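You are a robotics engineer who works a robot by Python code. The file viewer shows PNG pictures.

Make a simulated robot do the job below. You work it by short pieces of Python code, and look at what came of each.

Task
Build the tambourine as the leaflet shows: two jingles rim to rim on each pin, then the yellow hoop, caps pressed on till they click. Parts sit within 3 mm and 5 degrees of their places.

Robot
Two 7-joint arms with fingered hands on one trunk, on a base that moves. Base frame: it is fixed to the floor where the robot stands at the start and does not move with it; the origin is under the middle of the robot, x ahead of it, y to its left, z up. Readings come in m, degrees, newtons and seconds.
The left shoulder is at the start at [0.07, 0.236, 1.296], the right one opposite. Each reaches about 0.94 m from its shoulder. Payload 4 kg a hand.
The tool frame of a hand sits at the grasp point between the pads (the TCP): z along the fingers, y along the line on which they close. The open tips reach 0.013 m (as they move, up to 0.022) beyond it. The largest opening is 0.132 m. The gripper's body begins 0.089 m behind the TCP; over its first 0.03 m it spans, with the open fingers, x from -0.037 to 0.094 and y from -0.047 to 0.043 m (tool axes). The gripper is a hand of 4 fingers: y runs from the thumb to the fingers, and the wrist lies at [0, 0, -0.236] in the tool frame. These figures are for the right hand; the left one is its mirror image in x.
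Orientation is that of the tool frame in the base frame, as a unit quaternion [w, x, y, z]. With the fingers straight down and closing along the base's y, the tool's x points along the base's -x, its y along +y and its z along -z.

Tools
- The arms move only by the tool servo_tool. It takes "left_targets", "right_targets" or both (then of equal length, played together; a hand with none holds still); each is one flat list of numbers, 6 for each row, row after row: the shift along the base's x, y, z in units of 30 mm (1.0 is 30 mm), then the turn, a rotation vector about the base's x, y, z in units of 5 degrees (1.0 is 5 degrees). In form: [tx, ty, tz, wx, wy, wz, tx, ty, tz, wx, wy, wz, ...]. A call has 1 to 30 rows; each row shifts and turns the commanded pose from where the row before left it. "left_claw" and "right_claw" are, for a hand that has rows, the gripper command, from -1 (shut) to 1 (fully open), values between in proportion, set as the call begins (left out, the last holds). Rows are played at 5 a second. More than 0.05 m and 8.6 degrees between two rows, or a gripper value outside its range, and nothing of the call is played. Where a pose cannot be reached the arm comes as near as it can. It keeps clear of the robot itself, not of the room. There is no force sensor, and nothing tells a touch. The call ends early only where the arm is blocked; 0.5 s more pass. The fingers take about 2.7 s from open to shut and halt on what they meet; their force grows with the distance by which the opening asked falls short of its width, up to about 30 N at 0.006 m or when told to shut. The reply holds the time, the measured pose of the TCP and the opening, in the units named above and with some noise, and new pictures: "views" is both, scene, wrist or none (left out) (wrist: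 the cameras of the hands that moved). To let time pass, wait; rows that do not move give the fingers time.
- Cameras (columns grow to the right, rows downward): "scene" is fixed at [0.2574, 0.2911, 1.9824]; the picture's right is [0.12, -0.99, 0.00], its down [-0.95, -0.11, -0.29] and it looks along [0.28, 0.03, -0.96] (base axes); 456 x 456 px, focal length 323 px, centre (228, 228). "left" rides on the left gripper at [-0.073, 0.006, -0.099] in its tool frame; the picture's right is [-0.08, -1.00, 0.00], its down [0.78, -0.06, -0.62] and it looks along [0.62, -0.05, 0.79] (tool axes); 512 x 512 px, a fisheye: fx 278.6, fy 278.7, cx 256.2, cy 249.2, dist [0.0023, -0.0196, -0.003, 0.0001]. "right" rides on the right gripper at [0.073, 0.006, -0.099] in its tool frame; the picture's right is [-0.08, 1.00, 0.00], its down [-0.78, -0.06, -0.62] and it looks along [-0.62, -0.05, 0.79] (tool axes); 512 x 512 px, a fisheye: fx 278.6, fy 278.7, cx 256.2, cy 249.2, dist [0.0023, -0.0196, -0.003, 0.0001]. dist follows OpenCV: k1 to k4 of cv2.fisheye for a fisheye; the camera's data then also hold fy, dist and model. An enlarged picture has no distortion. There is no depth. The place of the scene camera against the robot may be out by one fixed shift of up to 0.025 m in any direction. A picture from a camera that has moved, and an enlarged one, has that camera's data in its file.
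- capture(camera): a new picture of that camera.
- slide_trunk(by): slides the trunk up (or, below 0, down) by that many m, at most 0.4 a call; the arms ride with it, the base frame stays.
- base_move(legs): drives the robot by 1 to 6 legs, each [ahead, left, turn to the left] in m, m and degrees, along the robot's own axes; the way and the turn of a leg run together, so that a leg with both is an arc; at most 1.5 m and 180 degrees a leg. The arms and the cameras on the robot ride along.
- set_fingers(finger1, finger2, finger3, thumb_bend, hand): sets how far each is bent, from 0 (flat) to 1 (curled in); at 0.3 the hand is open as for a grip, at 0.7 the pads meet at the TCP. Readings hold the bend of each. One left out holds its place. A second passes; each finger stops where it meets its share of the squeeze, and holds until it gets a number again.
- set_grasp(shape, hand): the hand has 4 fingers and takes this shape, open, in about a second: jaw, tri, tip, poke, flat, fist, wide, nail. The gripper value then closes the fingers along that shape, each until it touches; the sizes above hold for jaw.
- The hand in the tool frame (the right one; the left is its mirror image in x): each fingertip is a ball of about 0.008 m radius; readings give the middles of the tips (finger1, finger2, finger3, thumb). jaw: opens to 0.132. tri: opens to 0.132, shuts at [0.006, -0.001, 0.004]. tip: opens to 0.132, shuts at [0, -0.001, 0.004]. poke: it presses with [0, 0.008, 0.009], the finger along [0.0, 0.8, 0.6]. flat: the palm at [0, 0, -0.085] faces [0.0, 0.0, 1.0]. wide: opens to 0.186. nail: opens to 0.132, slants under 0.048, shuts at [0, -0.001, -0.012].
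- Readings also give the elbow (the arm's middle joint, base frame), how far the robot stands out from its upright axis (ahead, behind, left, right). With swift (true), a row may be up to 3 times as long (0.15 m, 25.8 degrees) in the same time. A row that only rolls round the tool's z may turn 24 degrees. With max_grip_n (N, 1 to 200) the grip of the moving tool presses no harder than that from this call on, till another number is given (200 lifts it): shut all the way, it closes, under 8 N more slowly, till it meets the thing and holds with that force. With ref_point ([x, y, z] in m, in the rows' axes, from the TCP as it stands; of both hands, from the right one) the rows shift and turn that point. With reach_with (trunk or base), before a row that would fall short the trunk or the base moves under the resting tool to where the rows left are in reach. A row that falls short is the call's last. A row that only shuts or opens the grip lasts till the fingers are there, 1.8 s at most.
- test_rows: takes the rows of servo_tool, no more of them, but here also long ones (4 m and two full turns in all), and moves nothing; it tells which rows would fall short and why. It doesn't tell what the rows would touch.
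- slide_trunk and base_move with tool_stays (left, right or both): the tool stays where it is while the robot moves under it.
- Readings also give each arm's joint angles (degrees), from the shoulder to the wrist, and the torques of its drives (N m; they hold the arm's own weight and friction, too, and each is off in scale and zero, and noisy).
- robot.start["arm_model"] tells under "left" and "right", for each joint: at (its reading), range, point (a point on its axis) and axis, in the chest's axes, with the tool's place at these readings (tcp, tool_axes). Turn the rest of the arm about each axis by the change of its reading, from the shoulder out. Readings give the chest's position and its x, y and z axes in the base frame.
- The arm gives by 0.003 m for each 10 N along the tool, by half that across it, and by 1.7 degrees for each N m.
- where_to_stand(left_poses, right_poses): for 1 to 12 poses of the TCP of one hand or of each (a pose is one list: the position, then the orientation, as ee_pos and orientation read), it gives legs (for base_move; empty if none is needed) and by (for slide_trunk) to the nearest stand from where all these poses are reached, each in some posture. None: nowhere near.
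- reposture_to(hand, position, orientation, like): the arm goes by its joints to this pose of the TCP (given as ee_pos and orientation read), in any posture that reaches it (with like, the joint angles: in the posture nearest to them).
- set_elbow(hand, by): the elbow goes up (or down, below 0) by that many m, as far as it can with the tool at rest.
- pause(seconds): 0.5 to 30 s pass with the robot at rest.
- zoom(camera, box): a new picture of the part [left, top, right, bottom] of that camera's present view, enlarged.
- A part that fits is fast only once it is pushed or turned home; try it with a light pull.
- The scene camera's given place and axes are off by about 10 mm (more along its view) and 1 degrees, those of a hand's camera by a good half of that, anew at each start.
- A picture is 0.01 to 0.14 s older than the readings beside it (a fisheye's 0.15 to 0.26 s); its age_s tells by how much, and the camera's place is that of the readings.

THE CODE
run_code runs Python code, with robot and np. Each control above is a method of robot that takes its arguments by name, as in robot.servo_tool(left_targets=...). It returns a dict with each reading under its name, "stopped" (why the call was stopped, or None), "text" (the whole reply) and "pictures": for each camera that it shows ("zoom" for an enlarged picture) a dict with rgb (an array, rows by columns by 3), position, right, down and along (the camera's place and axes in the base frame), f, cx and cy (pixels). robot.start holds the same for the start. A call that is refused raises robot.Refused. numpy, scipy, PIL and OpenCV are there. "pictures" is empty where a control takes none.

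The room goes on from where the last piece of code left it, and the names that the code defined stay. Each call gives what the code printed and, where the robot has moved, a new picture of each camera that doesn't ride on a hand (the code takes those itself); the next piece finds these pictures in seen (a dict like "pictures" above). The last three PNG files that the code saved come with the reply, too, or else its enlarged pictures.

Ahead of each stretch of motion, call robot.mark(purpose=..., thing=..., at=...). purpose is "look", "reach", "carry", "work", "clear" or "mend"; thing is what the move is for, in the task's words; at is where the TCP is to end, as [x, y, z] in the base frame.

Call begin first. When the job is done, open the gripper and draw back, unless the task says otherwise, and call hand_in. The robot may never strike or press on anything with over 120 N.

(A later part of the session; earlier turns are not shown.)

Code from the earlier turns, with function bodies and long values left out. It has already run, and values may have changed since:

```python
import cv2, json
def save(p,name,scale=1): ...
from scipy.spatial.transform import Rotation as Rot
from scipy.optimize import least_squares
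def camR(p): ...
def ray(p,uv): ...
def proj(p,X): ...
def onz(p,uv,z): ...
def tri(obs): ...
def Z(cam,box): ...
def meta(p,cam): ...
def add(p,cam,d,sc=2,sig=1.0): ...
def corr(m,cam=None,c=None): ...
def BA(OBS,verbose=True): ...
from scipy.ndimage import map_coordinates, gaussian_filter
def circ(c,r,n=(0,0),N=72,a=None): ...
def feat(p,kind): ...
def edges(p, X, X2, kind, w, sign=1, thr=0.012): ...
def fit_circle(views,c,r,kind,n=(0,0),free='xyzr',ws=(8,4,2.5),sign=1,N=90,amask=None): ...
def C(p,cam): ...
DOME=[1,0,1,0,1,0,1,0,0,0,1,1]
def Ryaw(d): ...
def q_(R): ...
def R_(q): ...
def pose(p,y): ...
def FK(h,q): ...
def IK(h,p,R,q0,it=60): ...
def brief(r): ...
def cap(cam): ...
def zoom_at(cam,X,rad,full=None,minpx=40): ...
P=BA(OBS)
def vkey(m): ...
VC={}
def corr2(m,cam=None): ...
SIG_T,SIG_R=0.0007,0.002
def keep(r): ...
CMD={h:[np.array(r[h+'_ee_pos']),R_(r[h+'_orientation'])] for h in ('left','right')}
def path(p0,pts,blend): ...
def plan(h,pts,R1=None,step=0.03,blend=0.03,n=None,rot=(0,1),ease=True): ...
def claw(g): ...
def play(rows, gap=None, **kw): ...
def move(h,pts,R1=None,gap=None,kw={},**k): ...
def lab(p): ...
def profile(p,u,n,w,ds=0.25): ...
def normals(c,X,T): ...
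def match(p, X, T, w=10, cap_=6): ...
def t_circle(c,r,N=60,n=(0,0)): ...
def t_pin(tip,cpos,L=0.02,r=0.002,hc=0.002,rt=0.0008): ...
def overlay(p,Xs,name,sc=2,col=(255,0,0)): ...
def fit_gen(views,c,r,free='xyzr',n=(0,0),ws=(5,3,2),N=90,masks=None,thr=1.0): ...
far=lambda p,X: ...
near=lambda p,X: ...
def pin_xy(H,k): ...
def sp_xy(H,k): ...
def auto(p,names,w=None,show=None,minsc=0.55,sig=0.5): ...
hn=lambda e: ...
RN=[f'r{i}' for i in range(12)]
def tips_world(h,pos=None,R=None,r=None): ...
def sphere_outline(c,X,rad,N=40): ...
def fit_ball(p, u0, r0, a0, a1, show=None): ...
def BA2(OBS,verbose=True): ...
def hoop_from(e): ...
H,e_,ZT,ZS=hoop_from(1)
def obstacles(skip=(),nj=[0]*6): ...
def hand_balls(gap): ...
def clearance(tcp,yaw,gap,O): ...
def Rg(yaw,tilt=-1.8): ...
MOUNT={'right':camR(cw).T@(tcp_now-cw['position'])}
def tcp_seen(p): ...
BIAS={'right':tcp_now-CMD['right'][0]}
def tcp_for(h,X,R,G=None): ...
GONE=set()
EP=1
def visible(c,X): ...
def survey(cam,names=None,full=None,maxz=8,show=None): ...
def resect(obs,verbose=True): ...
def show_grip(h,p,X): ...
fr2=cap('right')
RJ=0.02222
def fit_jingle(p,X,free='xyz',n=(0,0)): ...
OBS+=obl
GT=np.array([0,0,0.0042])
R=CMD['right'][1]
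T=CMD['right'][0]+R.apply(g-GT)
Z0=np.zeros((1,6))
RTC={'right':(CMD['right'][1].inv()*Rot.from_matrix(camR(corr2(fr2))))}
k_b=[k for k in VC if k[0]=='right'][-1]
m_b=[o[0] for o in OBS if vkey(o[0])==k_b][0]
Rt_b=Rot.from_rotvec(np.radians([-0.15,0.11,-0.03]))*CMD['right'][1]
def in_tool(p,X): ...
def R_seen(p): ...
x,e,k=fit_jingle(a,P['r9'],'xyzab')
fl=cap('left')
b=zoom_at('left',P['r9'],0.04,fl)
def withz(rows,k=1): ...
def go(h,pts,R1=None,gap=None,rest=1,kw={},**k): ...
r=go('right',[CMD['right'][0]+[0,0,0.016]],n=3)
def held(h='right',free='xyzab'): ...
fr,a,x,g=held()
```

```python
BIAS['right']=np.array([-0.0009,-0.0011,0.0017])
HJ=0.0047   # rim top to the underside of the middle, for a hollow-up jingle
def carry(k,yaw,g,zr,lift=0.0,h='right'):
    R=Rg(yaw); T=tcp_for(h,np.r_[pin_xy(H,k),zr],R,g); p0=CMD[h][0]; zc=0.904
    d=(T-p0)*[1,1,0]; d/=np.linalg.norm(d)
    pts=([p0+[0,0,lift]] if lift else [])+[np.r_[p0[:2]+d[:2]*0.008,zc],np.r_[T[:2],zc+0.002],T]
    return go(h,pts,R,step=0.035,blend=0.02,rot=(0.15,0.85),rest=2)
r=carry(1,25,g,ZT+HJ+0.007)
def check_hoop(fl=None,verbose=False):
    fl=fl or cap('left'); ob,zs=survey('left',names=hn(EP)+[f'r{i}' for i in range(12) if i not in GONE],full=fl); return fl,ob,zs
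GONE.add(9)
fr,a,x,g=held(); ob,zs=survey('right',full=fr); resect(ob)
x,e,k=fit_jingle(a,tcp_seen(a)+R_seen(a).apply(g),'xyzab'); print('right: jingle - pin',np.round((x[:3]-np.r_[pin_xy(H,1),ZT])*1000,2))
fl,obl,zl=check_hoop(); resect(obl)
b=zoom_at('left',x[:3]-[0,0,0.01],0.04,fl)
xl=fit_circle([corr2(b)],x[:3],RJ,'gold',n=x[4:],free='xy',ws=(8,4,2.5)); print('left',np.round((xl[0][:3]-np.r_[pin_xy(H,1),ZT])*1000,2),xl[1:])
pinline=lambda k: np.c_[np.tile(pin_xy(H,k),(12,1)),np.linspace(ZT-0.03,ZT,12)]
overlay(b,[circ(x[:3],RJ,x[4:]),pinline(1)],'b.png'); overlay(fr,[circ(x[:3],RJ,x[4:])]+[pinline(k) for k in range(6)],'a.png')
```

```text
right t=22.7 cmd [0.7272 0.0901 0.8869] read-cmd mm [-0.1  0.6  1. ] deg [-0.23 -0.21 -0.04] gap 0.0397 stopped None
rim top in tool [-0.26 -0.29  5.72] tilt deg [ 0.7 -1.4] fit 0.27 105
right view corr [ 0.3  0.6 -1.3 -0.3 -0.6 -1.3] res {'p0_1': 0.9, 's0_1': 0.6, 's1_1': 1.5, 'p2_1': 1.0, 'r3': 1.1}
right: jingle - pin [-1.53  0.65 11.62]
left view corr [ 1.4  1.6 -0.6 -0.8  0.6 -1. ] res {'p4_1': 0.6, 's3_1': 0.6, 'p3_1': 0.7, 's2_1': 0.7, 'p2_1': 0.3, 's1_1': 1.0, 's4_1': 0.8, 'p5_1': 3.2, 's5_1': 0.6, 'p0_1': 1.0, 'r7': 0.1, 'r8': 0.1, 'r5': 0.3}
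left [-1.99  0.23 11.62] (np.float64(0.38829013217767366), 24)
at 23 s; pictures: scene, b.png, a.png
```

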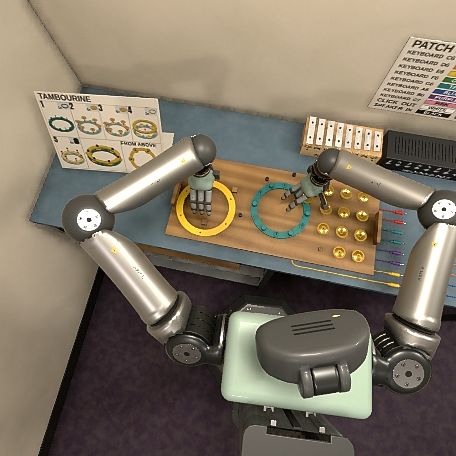

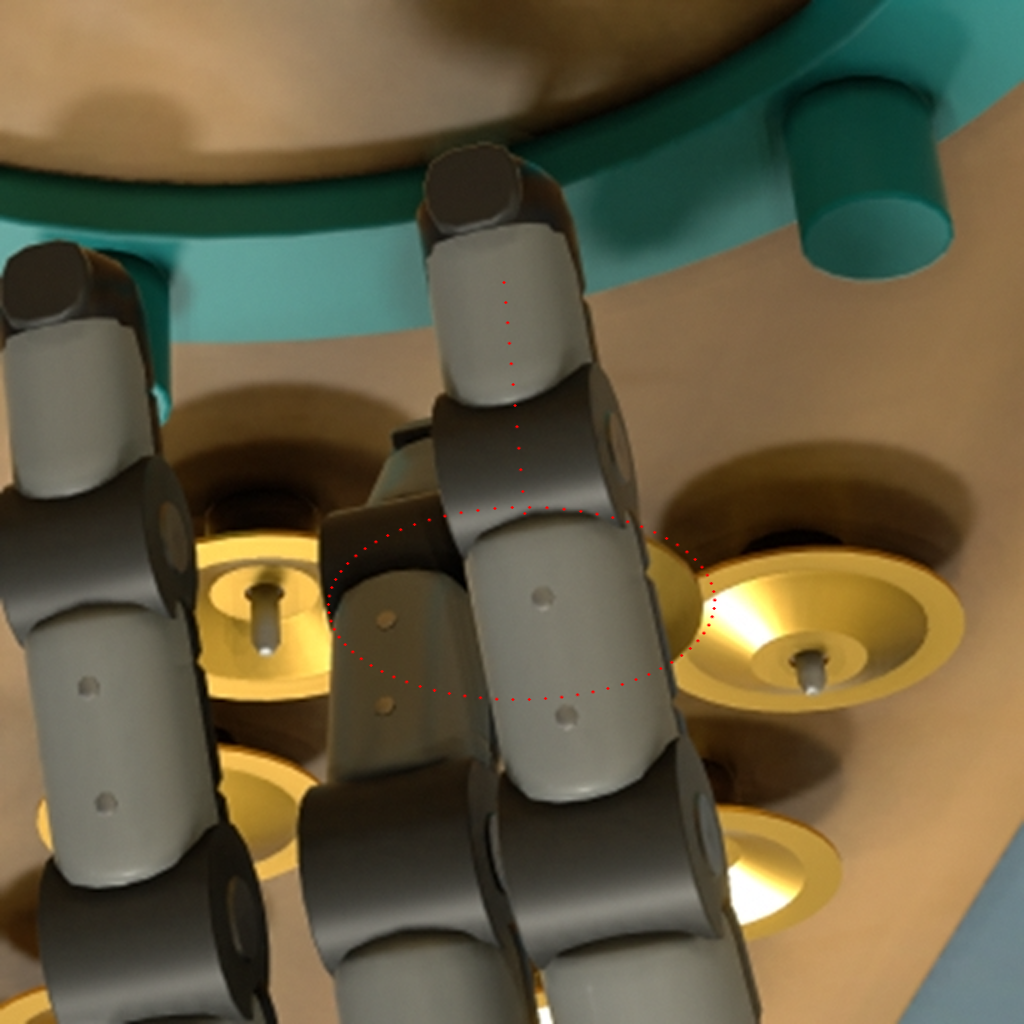

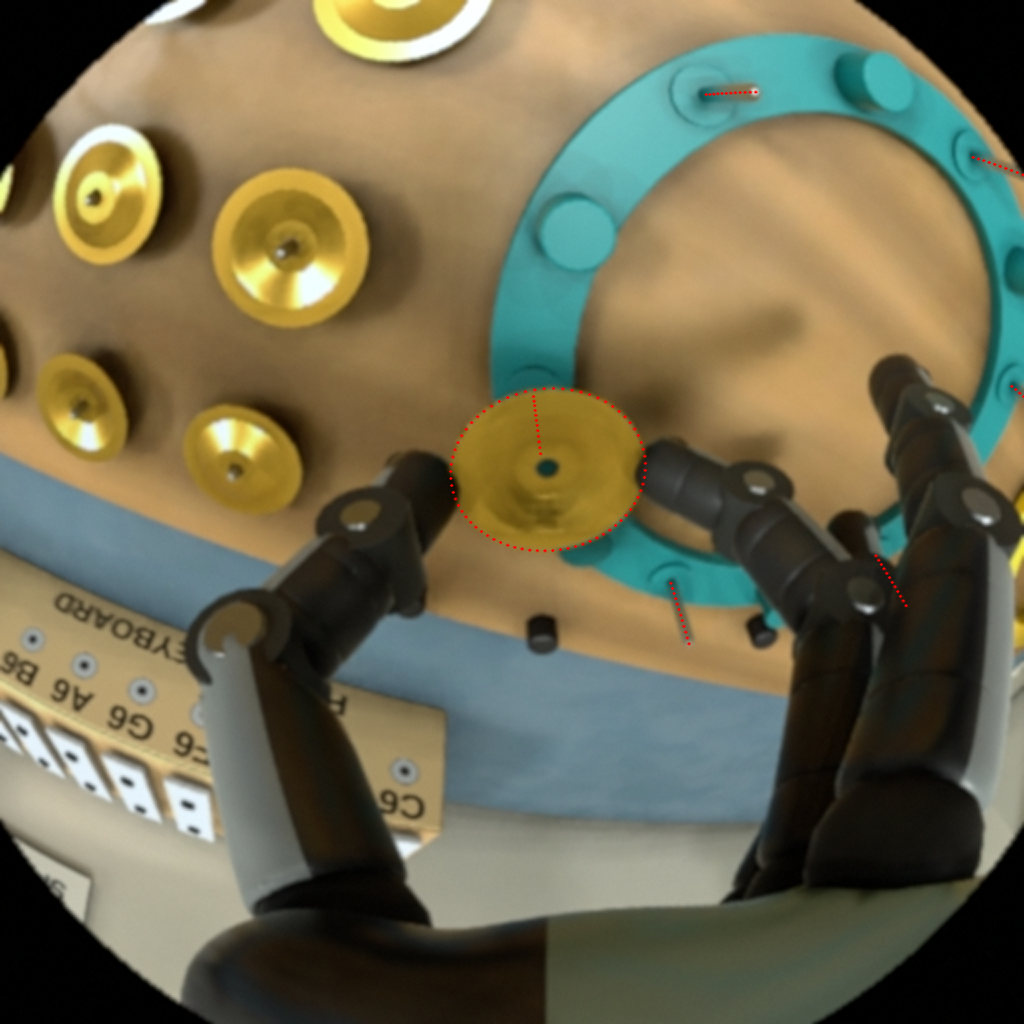

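```python
def survey(cam,names=None,full=None,maxz=12,cosmin=0.5):
    full=full or cap(cam); c=corr2(full)
    names=names or hn(EP)+[f'r{i}' for i in range(12) if i not in GONE]
    if cam!='scene':
        names=[n for n in names if visible(c,P[n]) and (P[n]-c['position'])@c['along']/np.linalg.norm(P[n]-c['position'])>cosmin]
    L=lab(full)[...,0]; keepn=[]
    for n in names:
        u=proj(c,P[n])[0].astype(int)
        if L[u[1],u[0]]>17: keepn.append(n)
    names=sorted(keepn,key=lambda n:np.linalg.norm(P[n]-c['position'])); out=[]; zs=[]
    def bbox(n):
        X=circ(P[n],0.027,N=16) if n[0]=='r' else circ(P[n],0.013,N=16) if n[0] in 'sc' else circ(P[n],0.008,N=16) if n[0]=='h' else np.r_[circ(P[n]+[0,0,0.003],0.005,N=8),circ(P[n]-[0,0,0.022],0.005,N=8)]
        u=proj(c,X); return np.r_[u.min(0)-2,u.max(0)+2]
    W=full['rgb'].shape[0]; lim=120 if cam=='right' else 100
    while names and len(zs)<maxz:
        grp=[names[0]]; B=bbox(names[0])
        for n in names[1:]:
            b=bbox(n); B2=np.r_[np.minimum(B[:2],b[:2]),np.maximum(B[2:],b[2:])]
            if (B2[2:]-B2[:2]).max()<lim: B=B2; grp.append(n)
        names=[n for n in names if n not in grp]
        m=(B[:2]+B[2:])/2; s=max((B[2:]-B[:2]).max(),60)/2; m=np.clip(m,s,W-s)
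        try: p=Z(cam,np.clip(np.round([m[0]-s,m[1]-s,m[0]+s,m[1]+s]),0,W))
        except robot.Refused: continue
        p['cam']=cam; zs.append(p); out+=auto(p,grp)
    return out,zs
import inspect
def auto(p,names,w=None,show=None,minsc=0.7,sig=0.5):
    c=corr2(p); out=[]; vis=[]
    for nm in names:
        X0=P[nm]; d=np.linalg.norm(X0-c['position']); dz=(X0-c['position'])@c['along']
        if dz<0.25*d: continue
        u0=proj(c,X0)[0]; W=p['rgb'].shape[0]
        if u0.min()<5 or u0.max()>W-5: continue
        ww=w or float(np.clip(0.0035*p['f']/dz,4,28))
        if nm[0]=='p': X,T=t_pin(X0,c['position'],L=PINL)
        elif nm[0]=='s': X,T=t_circle(X0,0.0088)
        elif nm[0]=='r': X,T=t_circle(X0,RJ,90)
        elif nm[0]=='h': X,T=t_circle(X0,0.003,40)
        if nm[0]=='p' and 0.004*p['f']/dz<5: continue
        u=proj(c,X)
        if u.min()<2 or u.max()>W-2: continue
        if nm[0] in 'rs':
            ui=proj(c,X0+(X-X0)*0.8); F=feat(p,'gold' if nm[0]=='r' else 'teal')
            if (map_coordinates(F,[ui[:,1],ui[:,0]],order=1,mode='nearest')>(0.55 if nm[0]=='r' else 0.4)).mean()<(0.6 if nm[0]=='r' else 0.8): continue
        if nm[0]=='p' and (map_coordinates(lab(p)[...,0],[u[:,1],u[:,0]],order=1,mode='nearest')<14).mean()>0.15: continue
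        m=match(p,X,T,ww)
        if m is None or m[1]<minsc: continue
        out.append((meta(p,p['cam']),nm,u0+m[0],sig*max(1,p['f']/dz/3000))); vis.append(u+m[0])
    if show: overlay(p,vis,show)
    return out
PINL=0.018
def measure(k,h='right',show=True):
    f,a,x,g=held(h); ob,zs=survey(h,full=f); ob=[o for o in ob if o[1]!=f'p{k}_{EP}']; resect(ob); NEW.extend(ob)
    x,e,n=fit_jingle(a,tcp_seen(a)+R_seen(a).apply(g),'xyzab'); d=x[:3]-np.r_[pin_xy(H,k),ZT]
    BIAS[h]=tcp_seen(a)-CMD[h][0]
    print('  rim - pin tip mm',np.round(d*1000,2),'tilt',np.round(np.degrees(x[4:]),1),'bias',np.round(BIAS[h]*1000,1))
    if show: overlay(f,[circ(x[:3],RJ,x[4:])]+[pinline(j) for j in range(6)],'a.png'); overlay(a,[circ(x[:3],RJ,x[4:]),pinline(k)],'b.png')
    return x,d,g
NEW=[]
x,d,g=measure(1)
r=go('right',[CMD['right'][0]+[-d[0],-d[1],-(d[2]-HJ-0.0015)]],n=2)
x,d,g=measure(1)
```

```text
rim top in tool [-0.24 -0.3   5.71] tilt deg [ 0.6 -1.2] fit 0.28 105
right view corr [ 0.5  1.2 -2.9 -0.4 -0.3 -1. ] res {'r3': 0.1, 'r4': 0.4, 'r0': 0.6, 'p2_1': 0.8, 'r1': 0.5}
  rim - pin tip mm [-1.62  0.83 11.92] tilt [ 0.7 -1.2] bias [-2.6 -0.2  1.9]
right t=23.6 cmd [0.7288 0.0893 0.8812] read-cmd mm [-0.1 -0.4 -1.4] deg [-0.23 -0.21 -0.04] gap 0.0397 stopped None
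rim top in tool [-0.23 -0.29  5.65] tilt deg [ 0.8 -1.2] fit 0.27 105
right view corr [-1.2  1.3  0.2 -0.7  0.8  0.1] res {'p0_1': 4.8, 'r3': 0.6, 'r0': 0.5, 'p2_1': 1.1, 'r1': 0.8}
  rim - pin tip mm [0.68 1.04 5.27] tilt [ 0.7 -1.2] bias [-1.9  0.8  1. ]
at 24 s; pictures: scene, a.png, b.png
```

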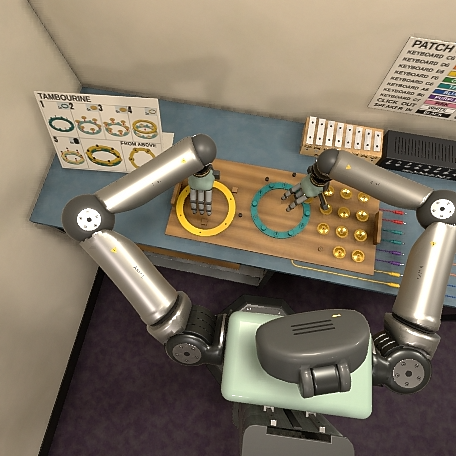

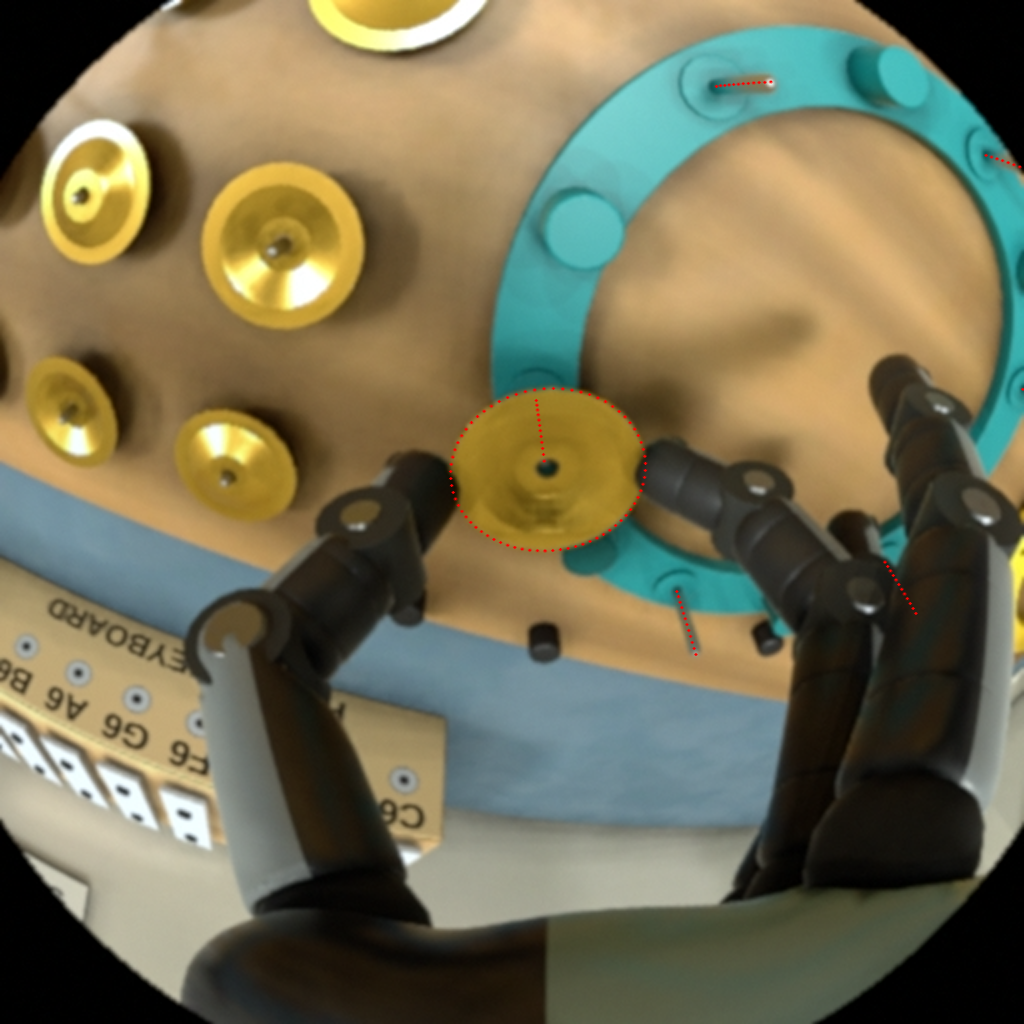

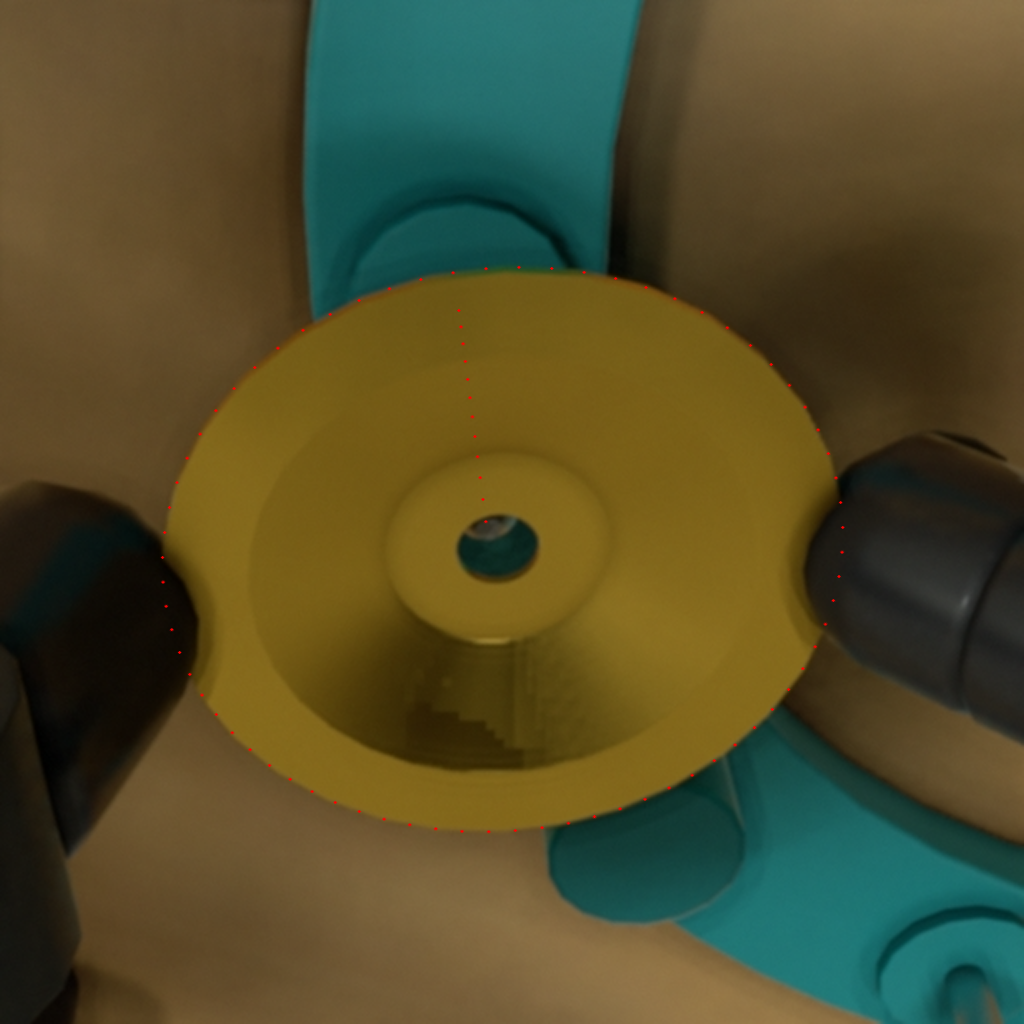

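```python
ob,zs=survey('right')
for p in zs:
    c=corr2(p)
    for nm in hn(1)+RN:
        X0=P[nm]; u0=proj(c,X0)[0]
        if (X0-c['position'])@c['along']>0 and u0.min()>0 and u0.max()<512:
            X,T=t_circle(X0,0.0088 if nm[0]=='s' else RJ) if nm[0]!='p' else t_pin(X0,c['position'])
            u=proj(c,X); ui=proj(c,X0+(X-X0)*0.8)
            print(nm,'box',u.min().round(),u.max().round(),'feat',np.median(map_coordinates(feat(p,'gold' if nm[0]=='r' else 'teal'),[ui[:,1],ui[:,0]],order=1,mode='nearest')).round(2),match(p,X,T,20))
```

```text
p0_1 box 162.0 360.0 feat 0.03 (array([2.6, 3.5]), np.float64(0.7656402902684505))
s0_1 box 112.0 422.0 feat 0.81 (array([-1. ,  4.9]), np.float64(0.4738542092496588))
s1_1 box 213.0 471.0 feat 1.06 (array([0.5, 1.3]), np.float64(0.6582082702349257))
p1_1 box 64.0 189.0 feat -0.37 (array([ -4.9, -16.9]), np.float64(0.21294282237567963))
r3 box 121.0 468.0 feat 1.2 (array([-0.7,  0.7]), np.float64(1.0783231658852712))
r0 box 74.0 464.0 feat 1.24 (array([-0.3, -0.6]), np.float64(0.8891965415011266))
p2_1 box 148.0 325.0 feat -0.02 (array([-2. , -4.8]), np.float64(0.6777528704188357))
r1 box 138.0 440.0 feat 1.21 (array([2.5, 1.2]), np.float64(0.9147912872890933))
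s3_1 box 213.0 374.0 feat -0.08 (array([ 12.3, -12.7]), np.float64(0.2909133458939523))
p3_1 box -33.0 492.0 feat -0.35 None
at 24 s; pictures: 154_zoom.png, 155_zoom.png, 156_zoom.png
```

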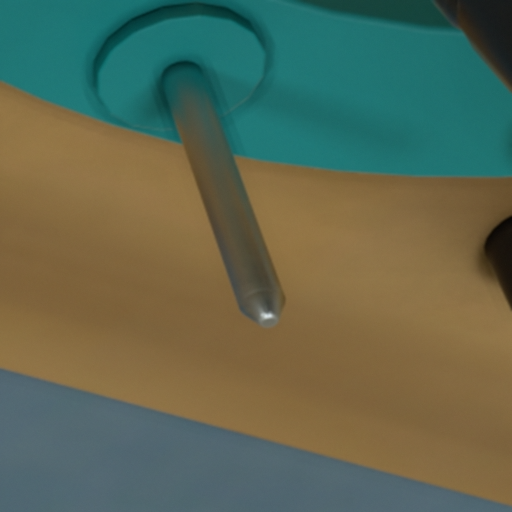

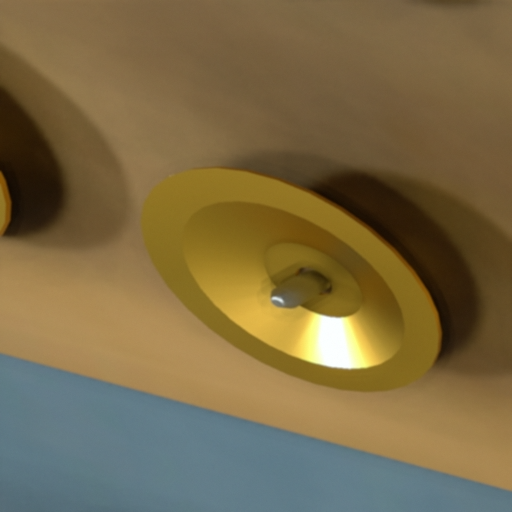

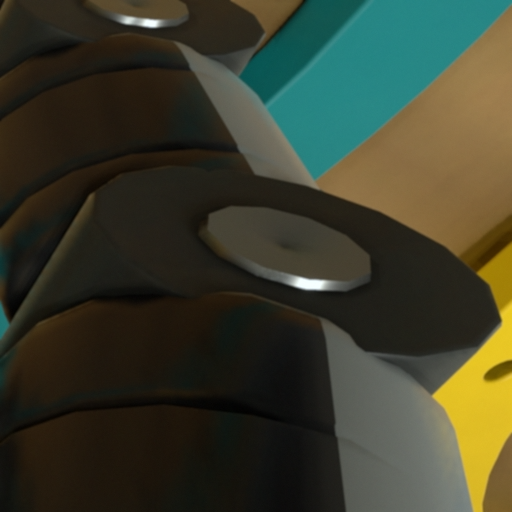

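```python
def shrink(p,s):
    s=round(s*8)/8
    if s>=1: return p
    key=f'_s{s}'
    if key not in p:
        q={k:v for k,v in p.items() if not k.startswith('_')}; W=p['rgb'].shape[0]; n=int(W*s)
        q['rgb']=cv2.resize(np.asarray(p['rgb']).astype(np.uint8),(n,n),interpolation=cv2.INTER_AREA); s_=n/W
        for k in ('f','cx','cy'): q[k]=p[k]*s_
        p[key]=q
    return p[key]
def meta(p,cam):
    m={k:v for k,v in p.items() if k!='rgb' and not k.startswith('_')}; m['cam']=cam; return m
def auto(p0,names,w=None,show=None,minsc=0.6,sig=0.5):
    out=[]; vis=[]; c0=corr2(p0)
    for nm in names:
        X0=P[nm]; d=np.linalg.norm(X0-c0['position']); dz=(X0-c0['position'])@c0['along']
        if dz<0.25*d: continue
        p=shrink(p0,max(0.25,3500/(p0['f']/dz*np.sqrt(d/dz)))); c=corr2(p)
        u0=proj(c,X0)[0]; W=p['rgb'].shape[0]
        if u0.min()<3 or u0.max()>W-3: continue
        ww=w or float(np.clip(0.0035*p['f']/dz,4,28))
        if nm[0]=='p': X,T=t_pin(X0,c['position'],L=PINL,hc=0.0028)
        elif nm[0]=='s': X,T=t_circle(X0,0.0088)
        elif nm[0]=='r': X,T=t_circle(X0,RJ,90)
        elif nm[0]=='h': X,T=t_circle(X0,0.003,40)
        if nm[0]=='p' and 0.004*p['f']/dz<5: continue
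        u=proj(c,X)
        if u.min()<2 or u.max()>W-2: continue
        if nm[0] in 'rs':
            ui=proj(c,X0+(X-X0)*0.8); F=feat(p,'gold' if nm[0]=='r' else 'teal')
            if (map_coordinates(F,[ui[:,1],ui[:,0]],order=1,mode='nearest')>(0.55 if nm[0]=='r' else 0.4)).mean()<(0.6 if nm[0]=='r' else 0.8): continue
        if nm[0]=='p' and (map_coordinates(lab(p)[...,0],[u[:,1],u[:,0]],order=1,mode='nearest')<14).mean()>0.15: continue
        m=match(p,X,T,ww)
        if m is None or m[1]<minsc: continue
        out.append((meta(p,p['cam']),nm,u0+m[0],sig)); vis.append((u+m[0])*p0['f']/p['f'])
    if show: overlay(p0,vis,show)
    return out
NEW=[]
x,d,g=measure(1,show=False)
fl,obl,zl=check_hoop(); resect(obl)
print(BA2(OBS+NEW+obl,1)); print(hoop_from(1),H)
x,d,g=measure(1,show=False)
```

```text
rim top in tool [-0.19 -0.28  5.56] tilt deg [ 0.7 -1.1] fit 0.28 105
right view corr [-1.1  0.2  0.1 -1.   0.6 -0.1] res {'p0_1': 1.1, 's0_1': 1.3, 's1_1': 0.2, 'r3': 0.7, 'r0': 0.7, 'p2_1': 0.4, 'r1': 1.0}
  rim - pin tip mm [0.51 0.86 5.18] tilt [ 0.7 -1.2] bias [-2.   0.6  0.8]
left view corr [ 1.3  0.3 -0.5 -1.1  1.  -0.7] res {'p4_1': 0.5, 's3_1': 0.9, 'p3_1': 0.8, 'p0_1': 1.4, 's1_1': 1.2, 's4_1': 1.3, 'p5_1': 3.7, 's5_1': 1.3, 'r6': 0.2, 'r7': 0.1, 'p2_1': 0.7, 'r0': 1.5, 'r10': 0.5, 'r8': 0.3, 'r11': 0.4}
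n 434 views 12 median 0.51
scene [ -7.9 -16.3   5.7 -11.8  -8.7  14.2] +- [2.6 2.5 1.5 2.8 3.1 1.9]
left [ 6.1 -3.4 12.6 -5.3 -2.4 -0.5] +- [1.4 1.6 1.6 0.6 0.6 0.7]
right [-1.  -6.7  3.8 -6.4 -1.9  0.3] +- [1.7 1.7 1.7 0.7 0.7 0.7]
[('Bt', 'scene', 3.6), ('j9', 'right', 3.6), ('p1_1', 'left', 4.0), ('p5_1', 'left', 4.4), ('p5_1', 'left', 5.2), ('p5_1', 'left', 7.4)]
(array([ 0.6851,  0.1774, -0.0865]), np.float64(1245.4697270581278), np.float64(0.8712543899541262), np.float64(0.8545891439188549)) [ 0.685   0.1778 -0.0858]
rim top in tool [-0.25 -0.3   5.71] tilt deg [ 0.7 -1.3] fit 0.3 105
right view corr [-0.9  0.  -0.1 -0.6  0.3 -0.1] res {'p0_1': 0.8, 's0_1': 0.9, 's1_1': 0.1, 'r3': 0.4, 'r0': 0.3, 'p2_1': 0.3, 'r1': 0.6}
  rim - pin tip mm [0.6  0.5  5.06] tilt [ 0.7 -1.3] bias [-2.   0.3  0.8]
at 24 s; pictures: 179_zoom.png, 180_zoom.png, 181_zoom.png
```

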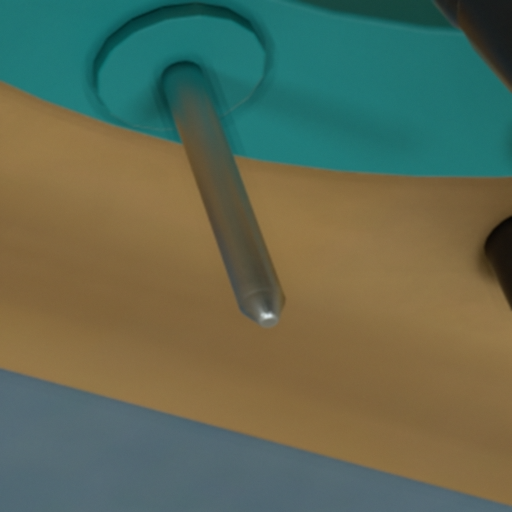

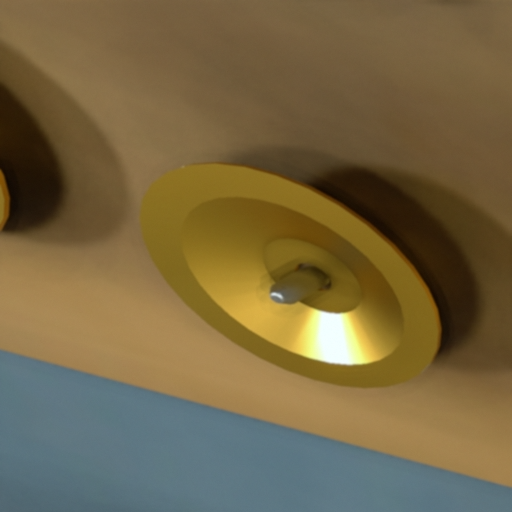

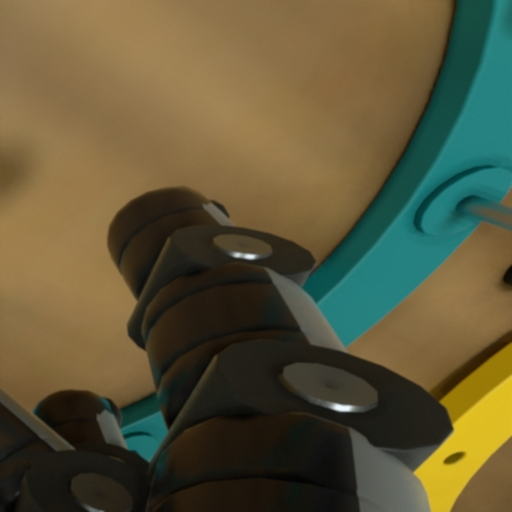

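```python
def set_hoop(h):
    global H
    H=np.array(h,float)
    for k in range(6): P[f's{k}_{EP}']=np.r_[sp_xy(H,k),ZS]; P[f'p{k}_{EP}']=np.r_[pin_xy(H,k),ZT]
ZT,ZS=0.8712,0.8546
set_hoop([0.6851,0.1774,-0.0865])
d=x[:3]-np.r_[pin_xy(H,1),ZT]; print(d)
def thread(d,zr,h='right',first=0.002):
    dz=-(ZT+d[2]-zr); rows=[[-d[0],-d[1],-first]]; rem=dz+first
    prof=np.array([0.003,0.005,0.008,0.008,0.005,0.003]); prof=prof/prof.sum()*rem
    rows+= [[0,0,z] for z in prof]
    return play({h:withz(np.c_[np.array(rows)/0.03,np.zeros((len(rows),3))],1)})
r=thread(d,0.8455,first=0.001)
x,d,g=measure(1)
```

```text
[0.0005 0.0009 0.0051]
right t=25.2 cmd [0.7283 0.0884 0.8504] read-cmd mm [ 0.3 -0.7 -1. ] deg [-0.23 -0.21 -0.04] gap 0.0395 stopped None
rim top in tool [-0.08 -0.13  5.35] tilt deg [ 0.4 -1. ] fit 0.26 101
right view corr [ 0.1 -0.6  0.2 -0.8  0.6  1.8] res {'s0_1': 0.5, 's1_1': 1.6, 'r3': 6.7, 'r0': 0.7, 'p2_1': 12.1}
  rim - pin tip mm [  0.84  -0.4  -23.08] tilt [ 0.3 -1. ] bias [-0.9 -0.2  3. ]
at 25 s; pictures: scene, a.png, b.png
```

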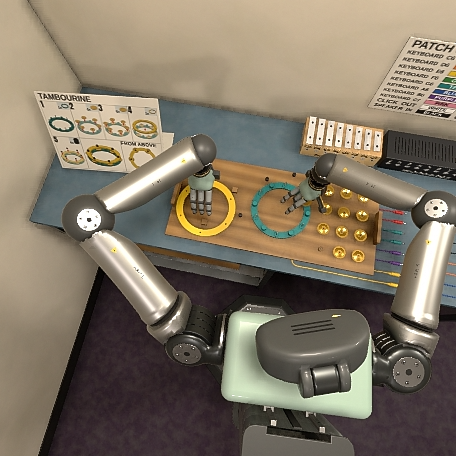

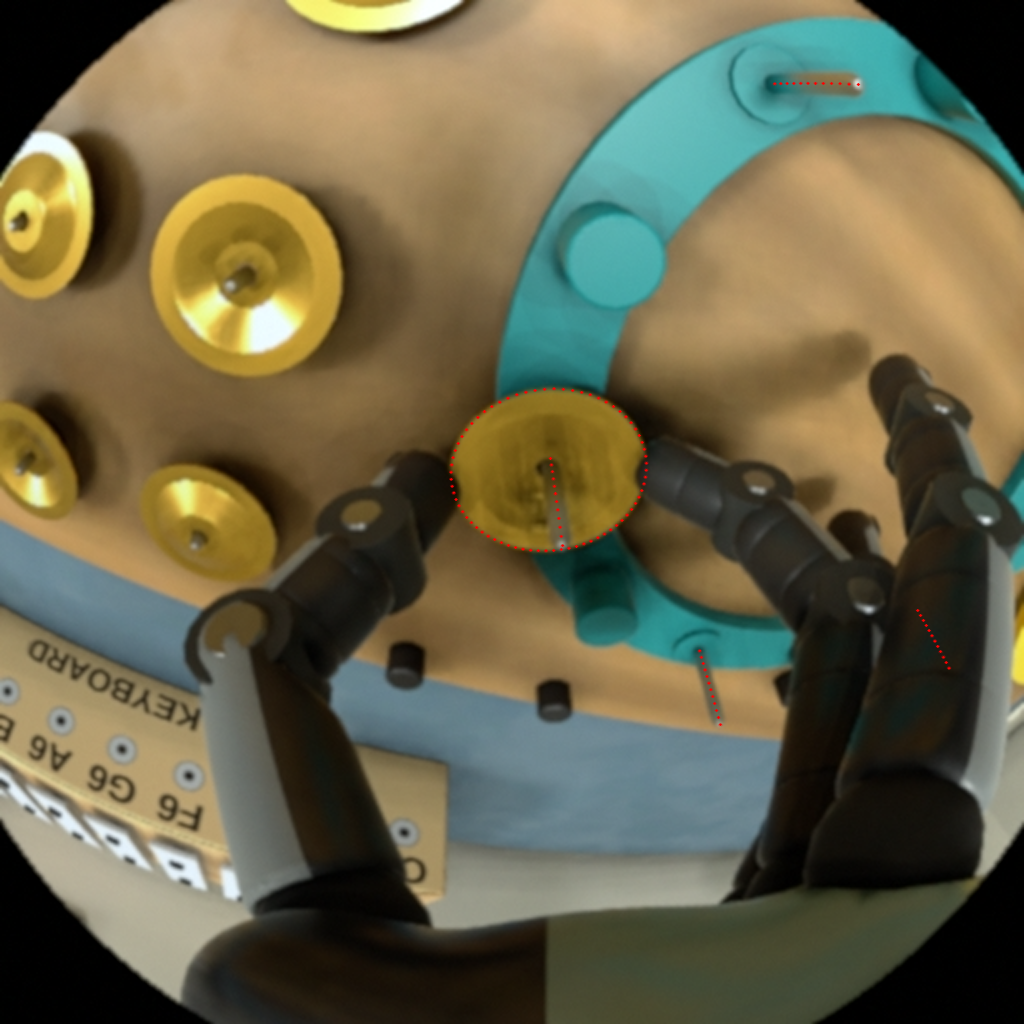

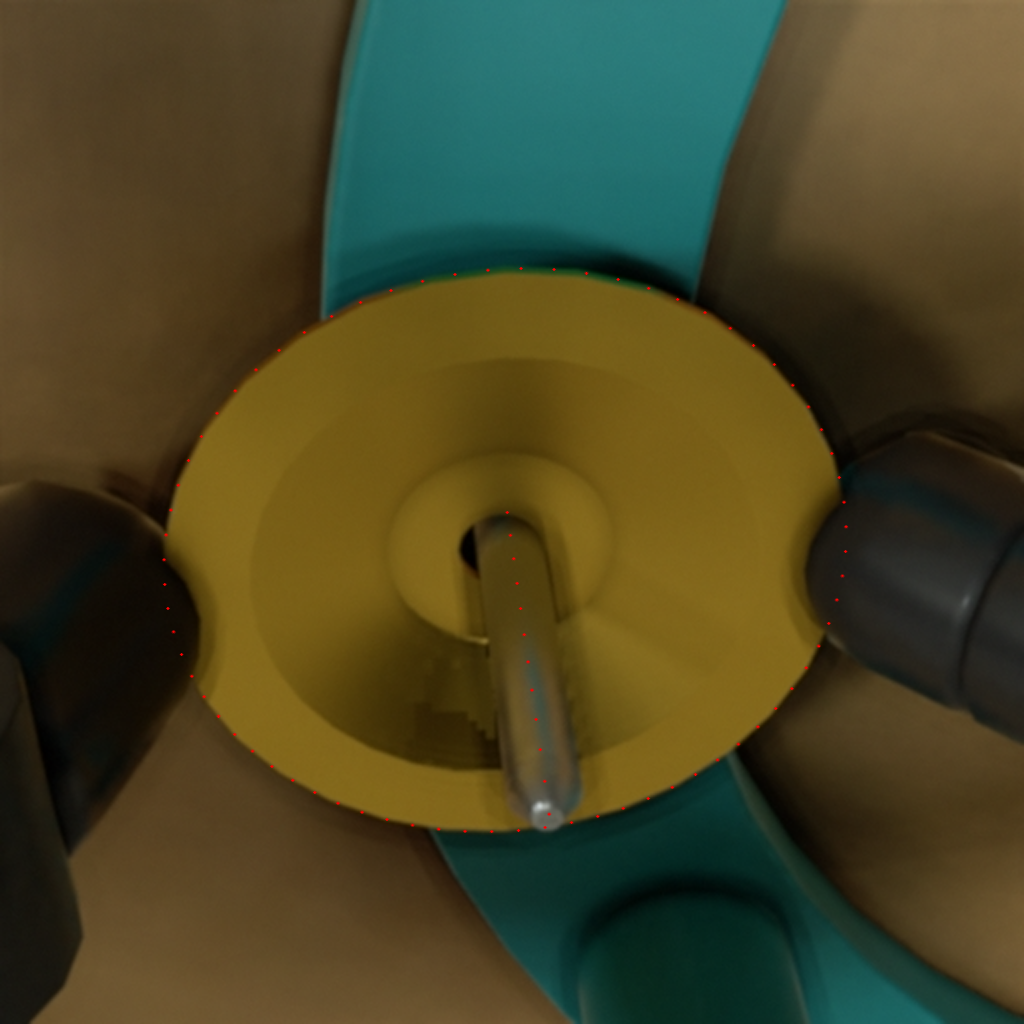

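```python
robot.mark(purpose='clear',thing='first lower jingle',at=list(map(float,CMD['right'][0]+[0,0,0.045])))
r=play({'right':Z0},{'right':0.054})
x,d,g=measure(1)
def hoop_fit(cams=('left',),verbose=True):
    # pose of the teal hoop from fresh pictures; each view is first tied to the parts that stand still
    obs=[]
    for cam in cams:
        ob,zs=survey(cam); obs.append(ob)
    def f(y):
        res=[]
        for j,ob in enumerate(obs):
            v=y[3+6*j:9+6*j]; c0=corr(ob[0][0]); R=Rot.from_rotvec(v[:3]).as_matrix()@camR(c0); p0=c0['position']+v[3:]
            for o,dc in zip(ob,DC[j]):
                n=o[1]; X=np.r_[(pin_xy if n[0]=='p' else sp_xy)(y[:3],int(n[1])),P[n][2]] if n[0] in 'ps' else P[n]
                dd=(X-p0)@R; D=np.linalg.norm(dd); e=(dd/D-dc)/np.hypot(o[3]*max(dc[2],0.5)/o[0]['f'],0.0001/D); res.append(e/(1+e@e/4)**0.35)
            res.append(v/np.r_[[SIG_R]*3,[SIG_T]*3]*(1e3 if ob[0][0]['cam']=='scene' else 1))
        return np.concatenate(res)
    DC=[[ray(o[0],o[2])[0]@camR(o[0]) for o in ob] for ob in obs]
    s=least_squares(f,np.r_[H,np.zeros(6*len(obs))],x_scale=0.001); sd=np.sqrt(np.diag(np.linalg.inv(s.jac.T@s.jac)))[:3]
    if verbose: print('hoop shift mm,mrad',np.round((s.x[:3]-H)*1000,2),'+-',np.round(sd*1000,2),[len(o) for o in obs],'cost',round(s.cost,1))
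    return s.x[:3]
Hn=hoop_fit(('left','right'))
```

```text
right t=26.6 cmd [0.7283 0.0884 0.8504] read-cmd mm [ 0.4 -0.9 -0.9] deg [-0.23 -0.21 -0.04] gap 0.0528 stopped None
rim top in tool [0.16 0.05 6.81] tilt deg [-0.  -0.6] fit 0.27 115
right view corr [-0.8  1.6  1.  -0.7  0.5 -0.1] res {'s0_1': 1.5, 's1_1': 1.4, 'r3': 0.6, 'r0': 1.7, 'p2_1': 1.8}
  rim - pin tip mm [  0.44  -0.61 -26.53] tilt [-0.1 -0.4] bias [-1.1 -0.5  1.1]
hoop shift mm,mrad [ 0.39 -0.97 -1.82] +- [0.2  0.22 1.12] [16, 6] cost 11.7
at 27 s; pictures: scene, a.png, b.png
```

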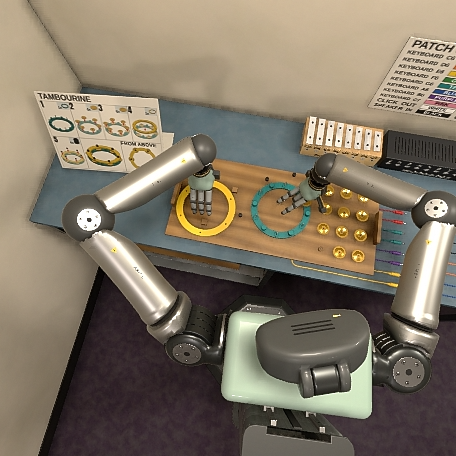

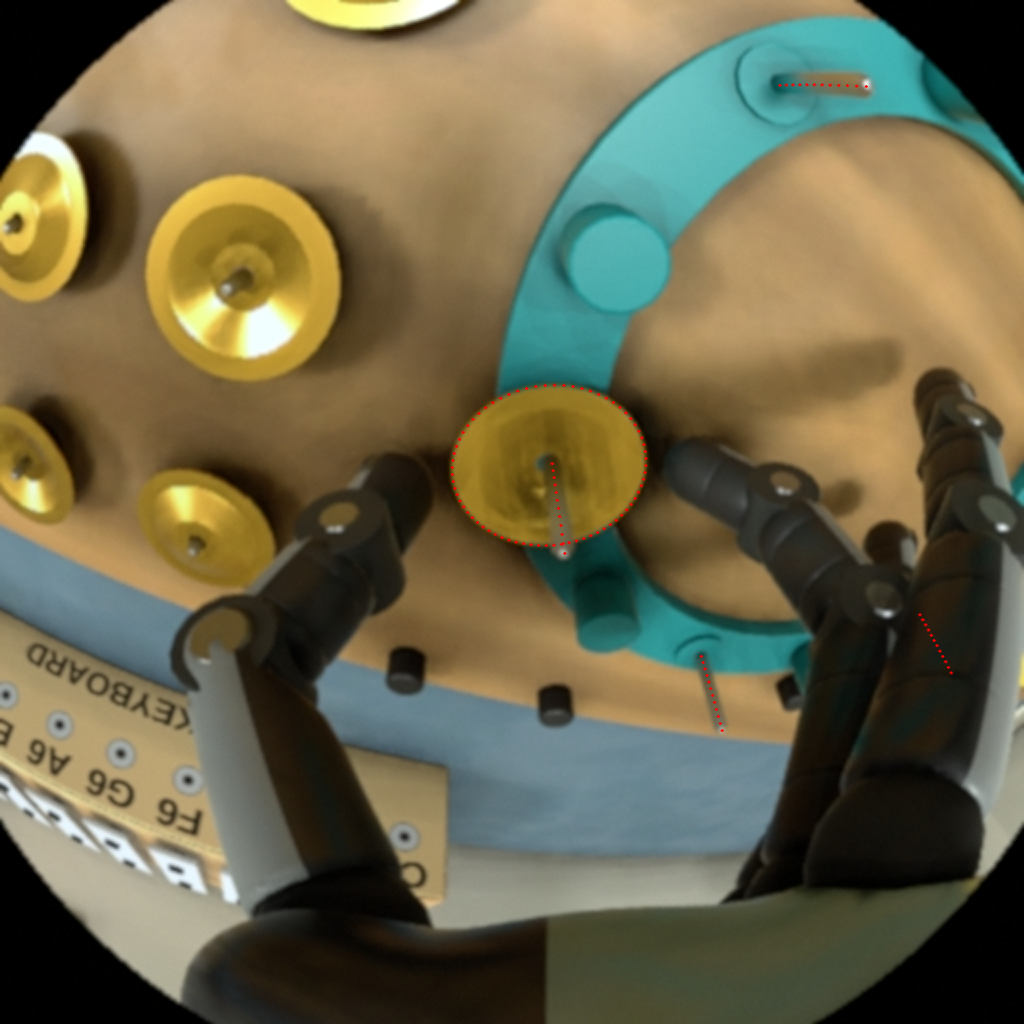

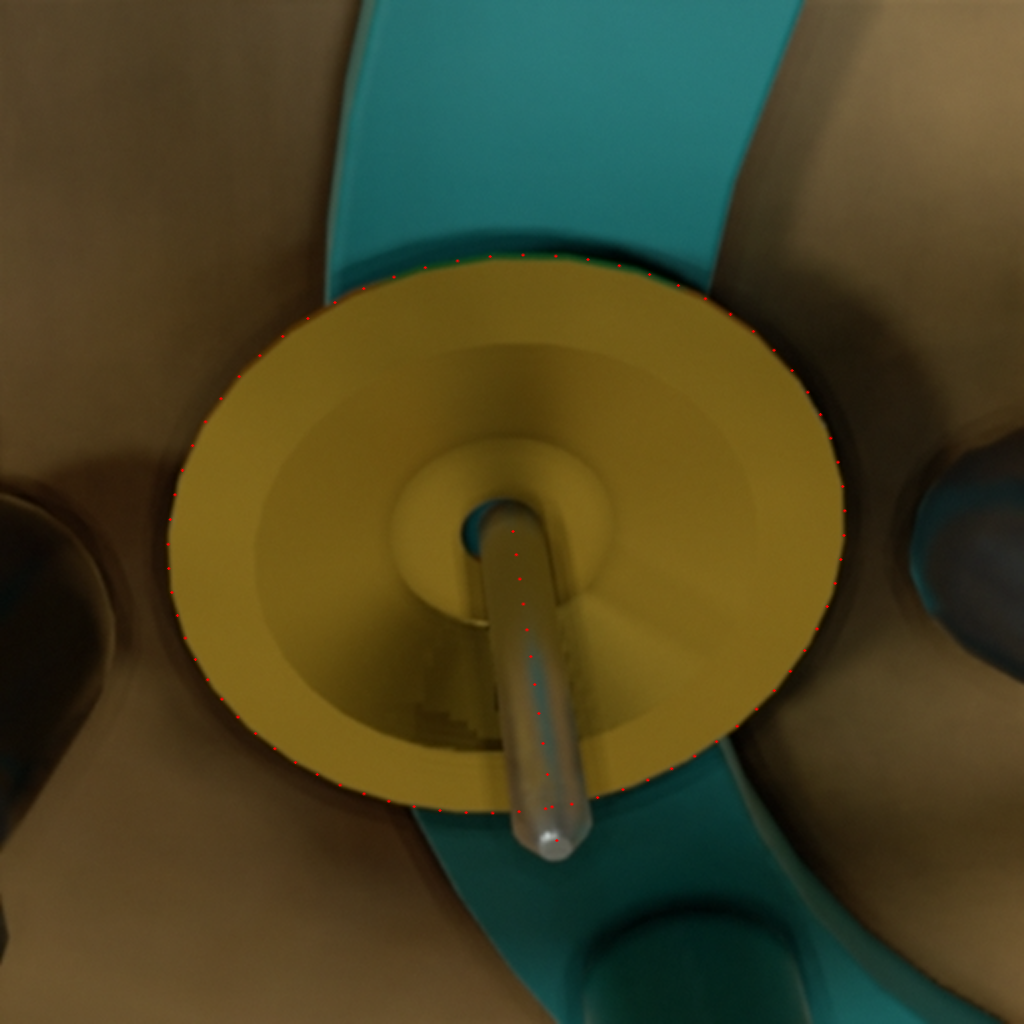

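```python
set_hoop(Hn); NJ=[0,1,0,0,0,0]
def hand_balls(gap):
    yf=gap/2+0.008; yt=-gap/2-0.0093
    B=[((0,yf,0.005),0.008),((0,yf+0.009,-0.004),0.009),((0,yf+0.018,-0.013),0.012),((0,yt,0.0035),0.0093),((0,yt-0.006,-0.007),0.0098),((0,yt-0.012,-0.018),0.013)]
    for sx in (0.023,-0.023): B+=[((sx,0.103,-0.012),0.008),((sx,0.095,-0.0057),0.008),((sx,0.092,-0.026),0.012)]
    return B
def clear_at(tcp,R,gap,O,A=None,extra=()):
    A=np.array([o[:4] for o in O]) if A is None else A; best=(9,'')
    for j,(b,rad) in enumerate(hand_balls(gap)+list(extra)):
        X=tcp+R.apply(b); d=np.hypot(np.maximum(np.hypot(A[:,0]-X[0],A[:,1]-X[1])-A[:,2],0),np.maximum(X[2]-A[:,3],0))-rad
        if d.min()<best[0]: best=(round(float(d.min()),4),O[d.argmin()][4],j)
    return best
def check_rows(h,rows,gap,O):
    p,R=CMD[h]; p=p+BIAS[h]; A=np.array([o[:4] for o in O]); best=(9,)
    for i,row in enumerate(rows):
        for s in range(4):
            p=p+row[:3]*0.03/4; R=Rot.from_rotvec(np.radians(row[3:]*5/4))*R; c=clear_at(p,R,gap,O,A)
            if c[0]<best[0]: best=c+(i,)
    return best
def obst(skip=(),skip_pin=None):
    nj=list(NJ)
    if skip_pin is not None: nj[skip_pin]=0
    return obstacles(skip=list(GONE)+list(skip),nj=nj)
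B0=np.array([-0.0013,-0.0006,0.0013]); GP=np.array([0,0,0.0037])
def reach_jingle(i,yaw,frompin=None,zc=0.897,gap=0.054,minclr=0.002):
    BIAS['right']=B0.copy(); R=Rg(yaw); T=tcp_for('right',P[f'r{i}']-[0,0,0.0005],R,GP); p0=CMD['right'][0]
    rows=plan('right',[np.r_[p0[:2],zc],np.r_[T[:2],zc],T],R,step=0.035,blend=0.014,rot=(0.22,0.75))
    c=check_rows('right',rows,gap-0.001,obst([i],frompin)); print('clearance',c,len(rows),'rows')
    assert c[0]>minclr
    robot.mark(purpose='reach',thing=('upper' if DOME[i] else 'lower')+' jingle',at=list(map(float,T)))
    play({'right':withz(rows,2)},{'right':gap})
    f,a,x,g=held(free='xyz'); e=g+[0,0,0.0005]-GP; print('  off mm',np.round(e*1000,1)); overlay(a,[circ(x[:3],RJ,x[4:])],'a.png')
    return e
e=reach_jingle(3,40,1)
```

```text
clearance (0.0089, 'spacer', 2, 7) 8 rows
right t=28.7 cmd [0.7049 0.0122 0.8471] read-cmd mm [-1.1 -0.5 -0.3] deg [-0.22  0.   -0.12] gap 0.0532 stopped None
rim top in tool [-2.67 -0.8   3.98] tilt deg [0. 0.] fit 0.26 120
  off mm [-2.7 -0.8  0.8]
at 29 s; pictures: scene, a.png
```

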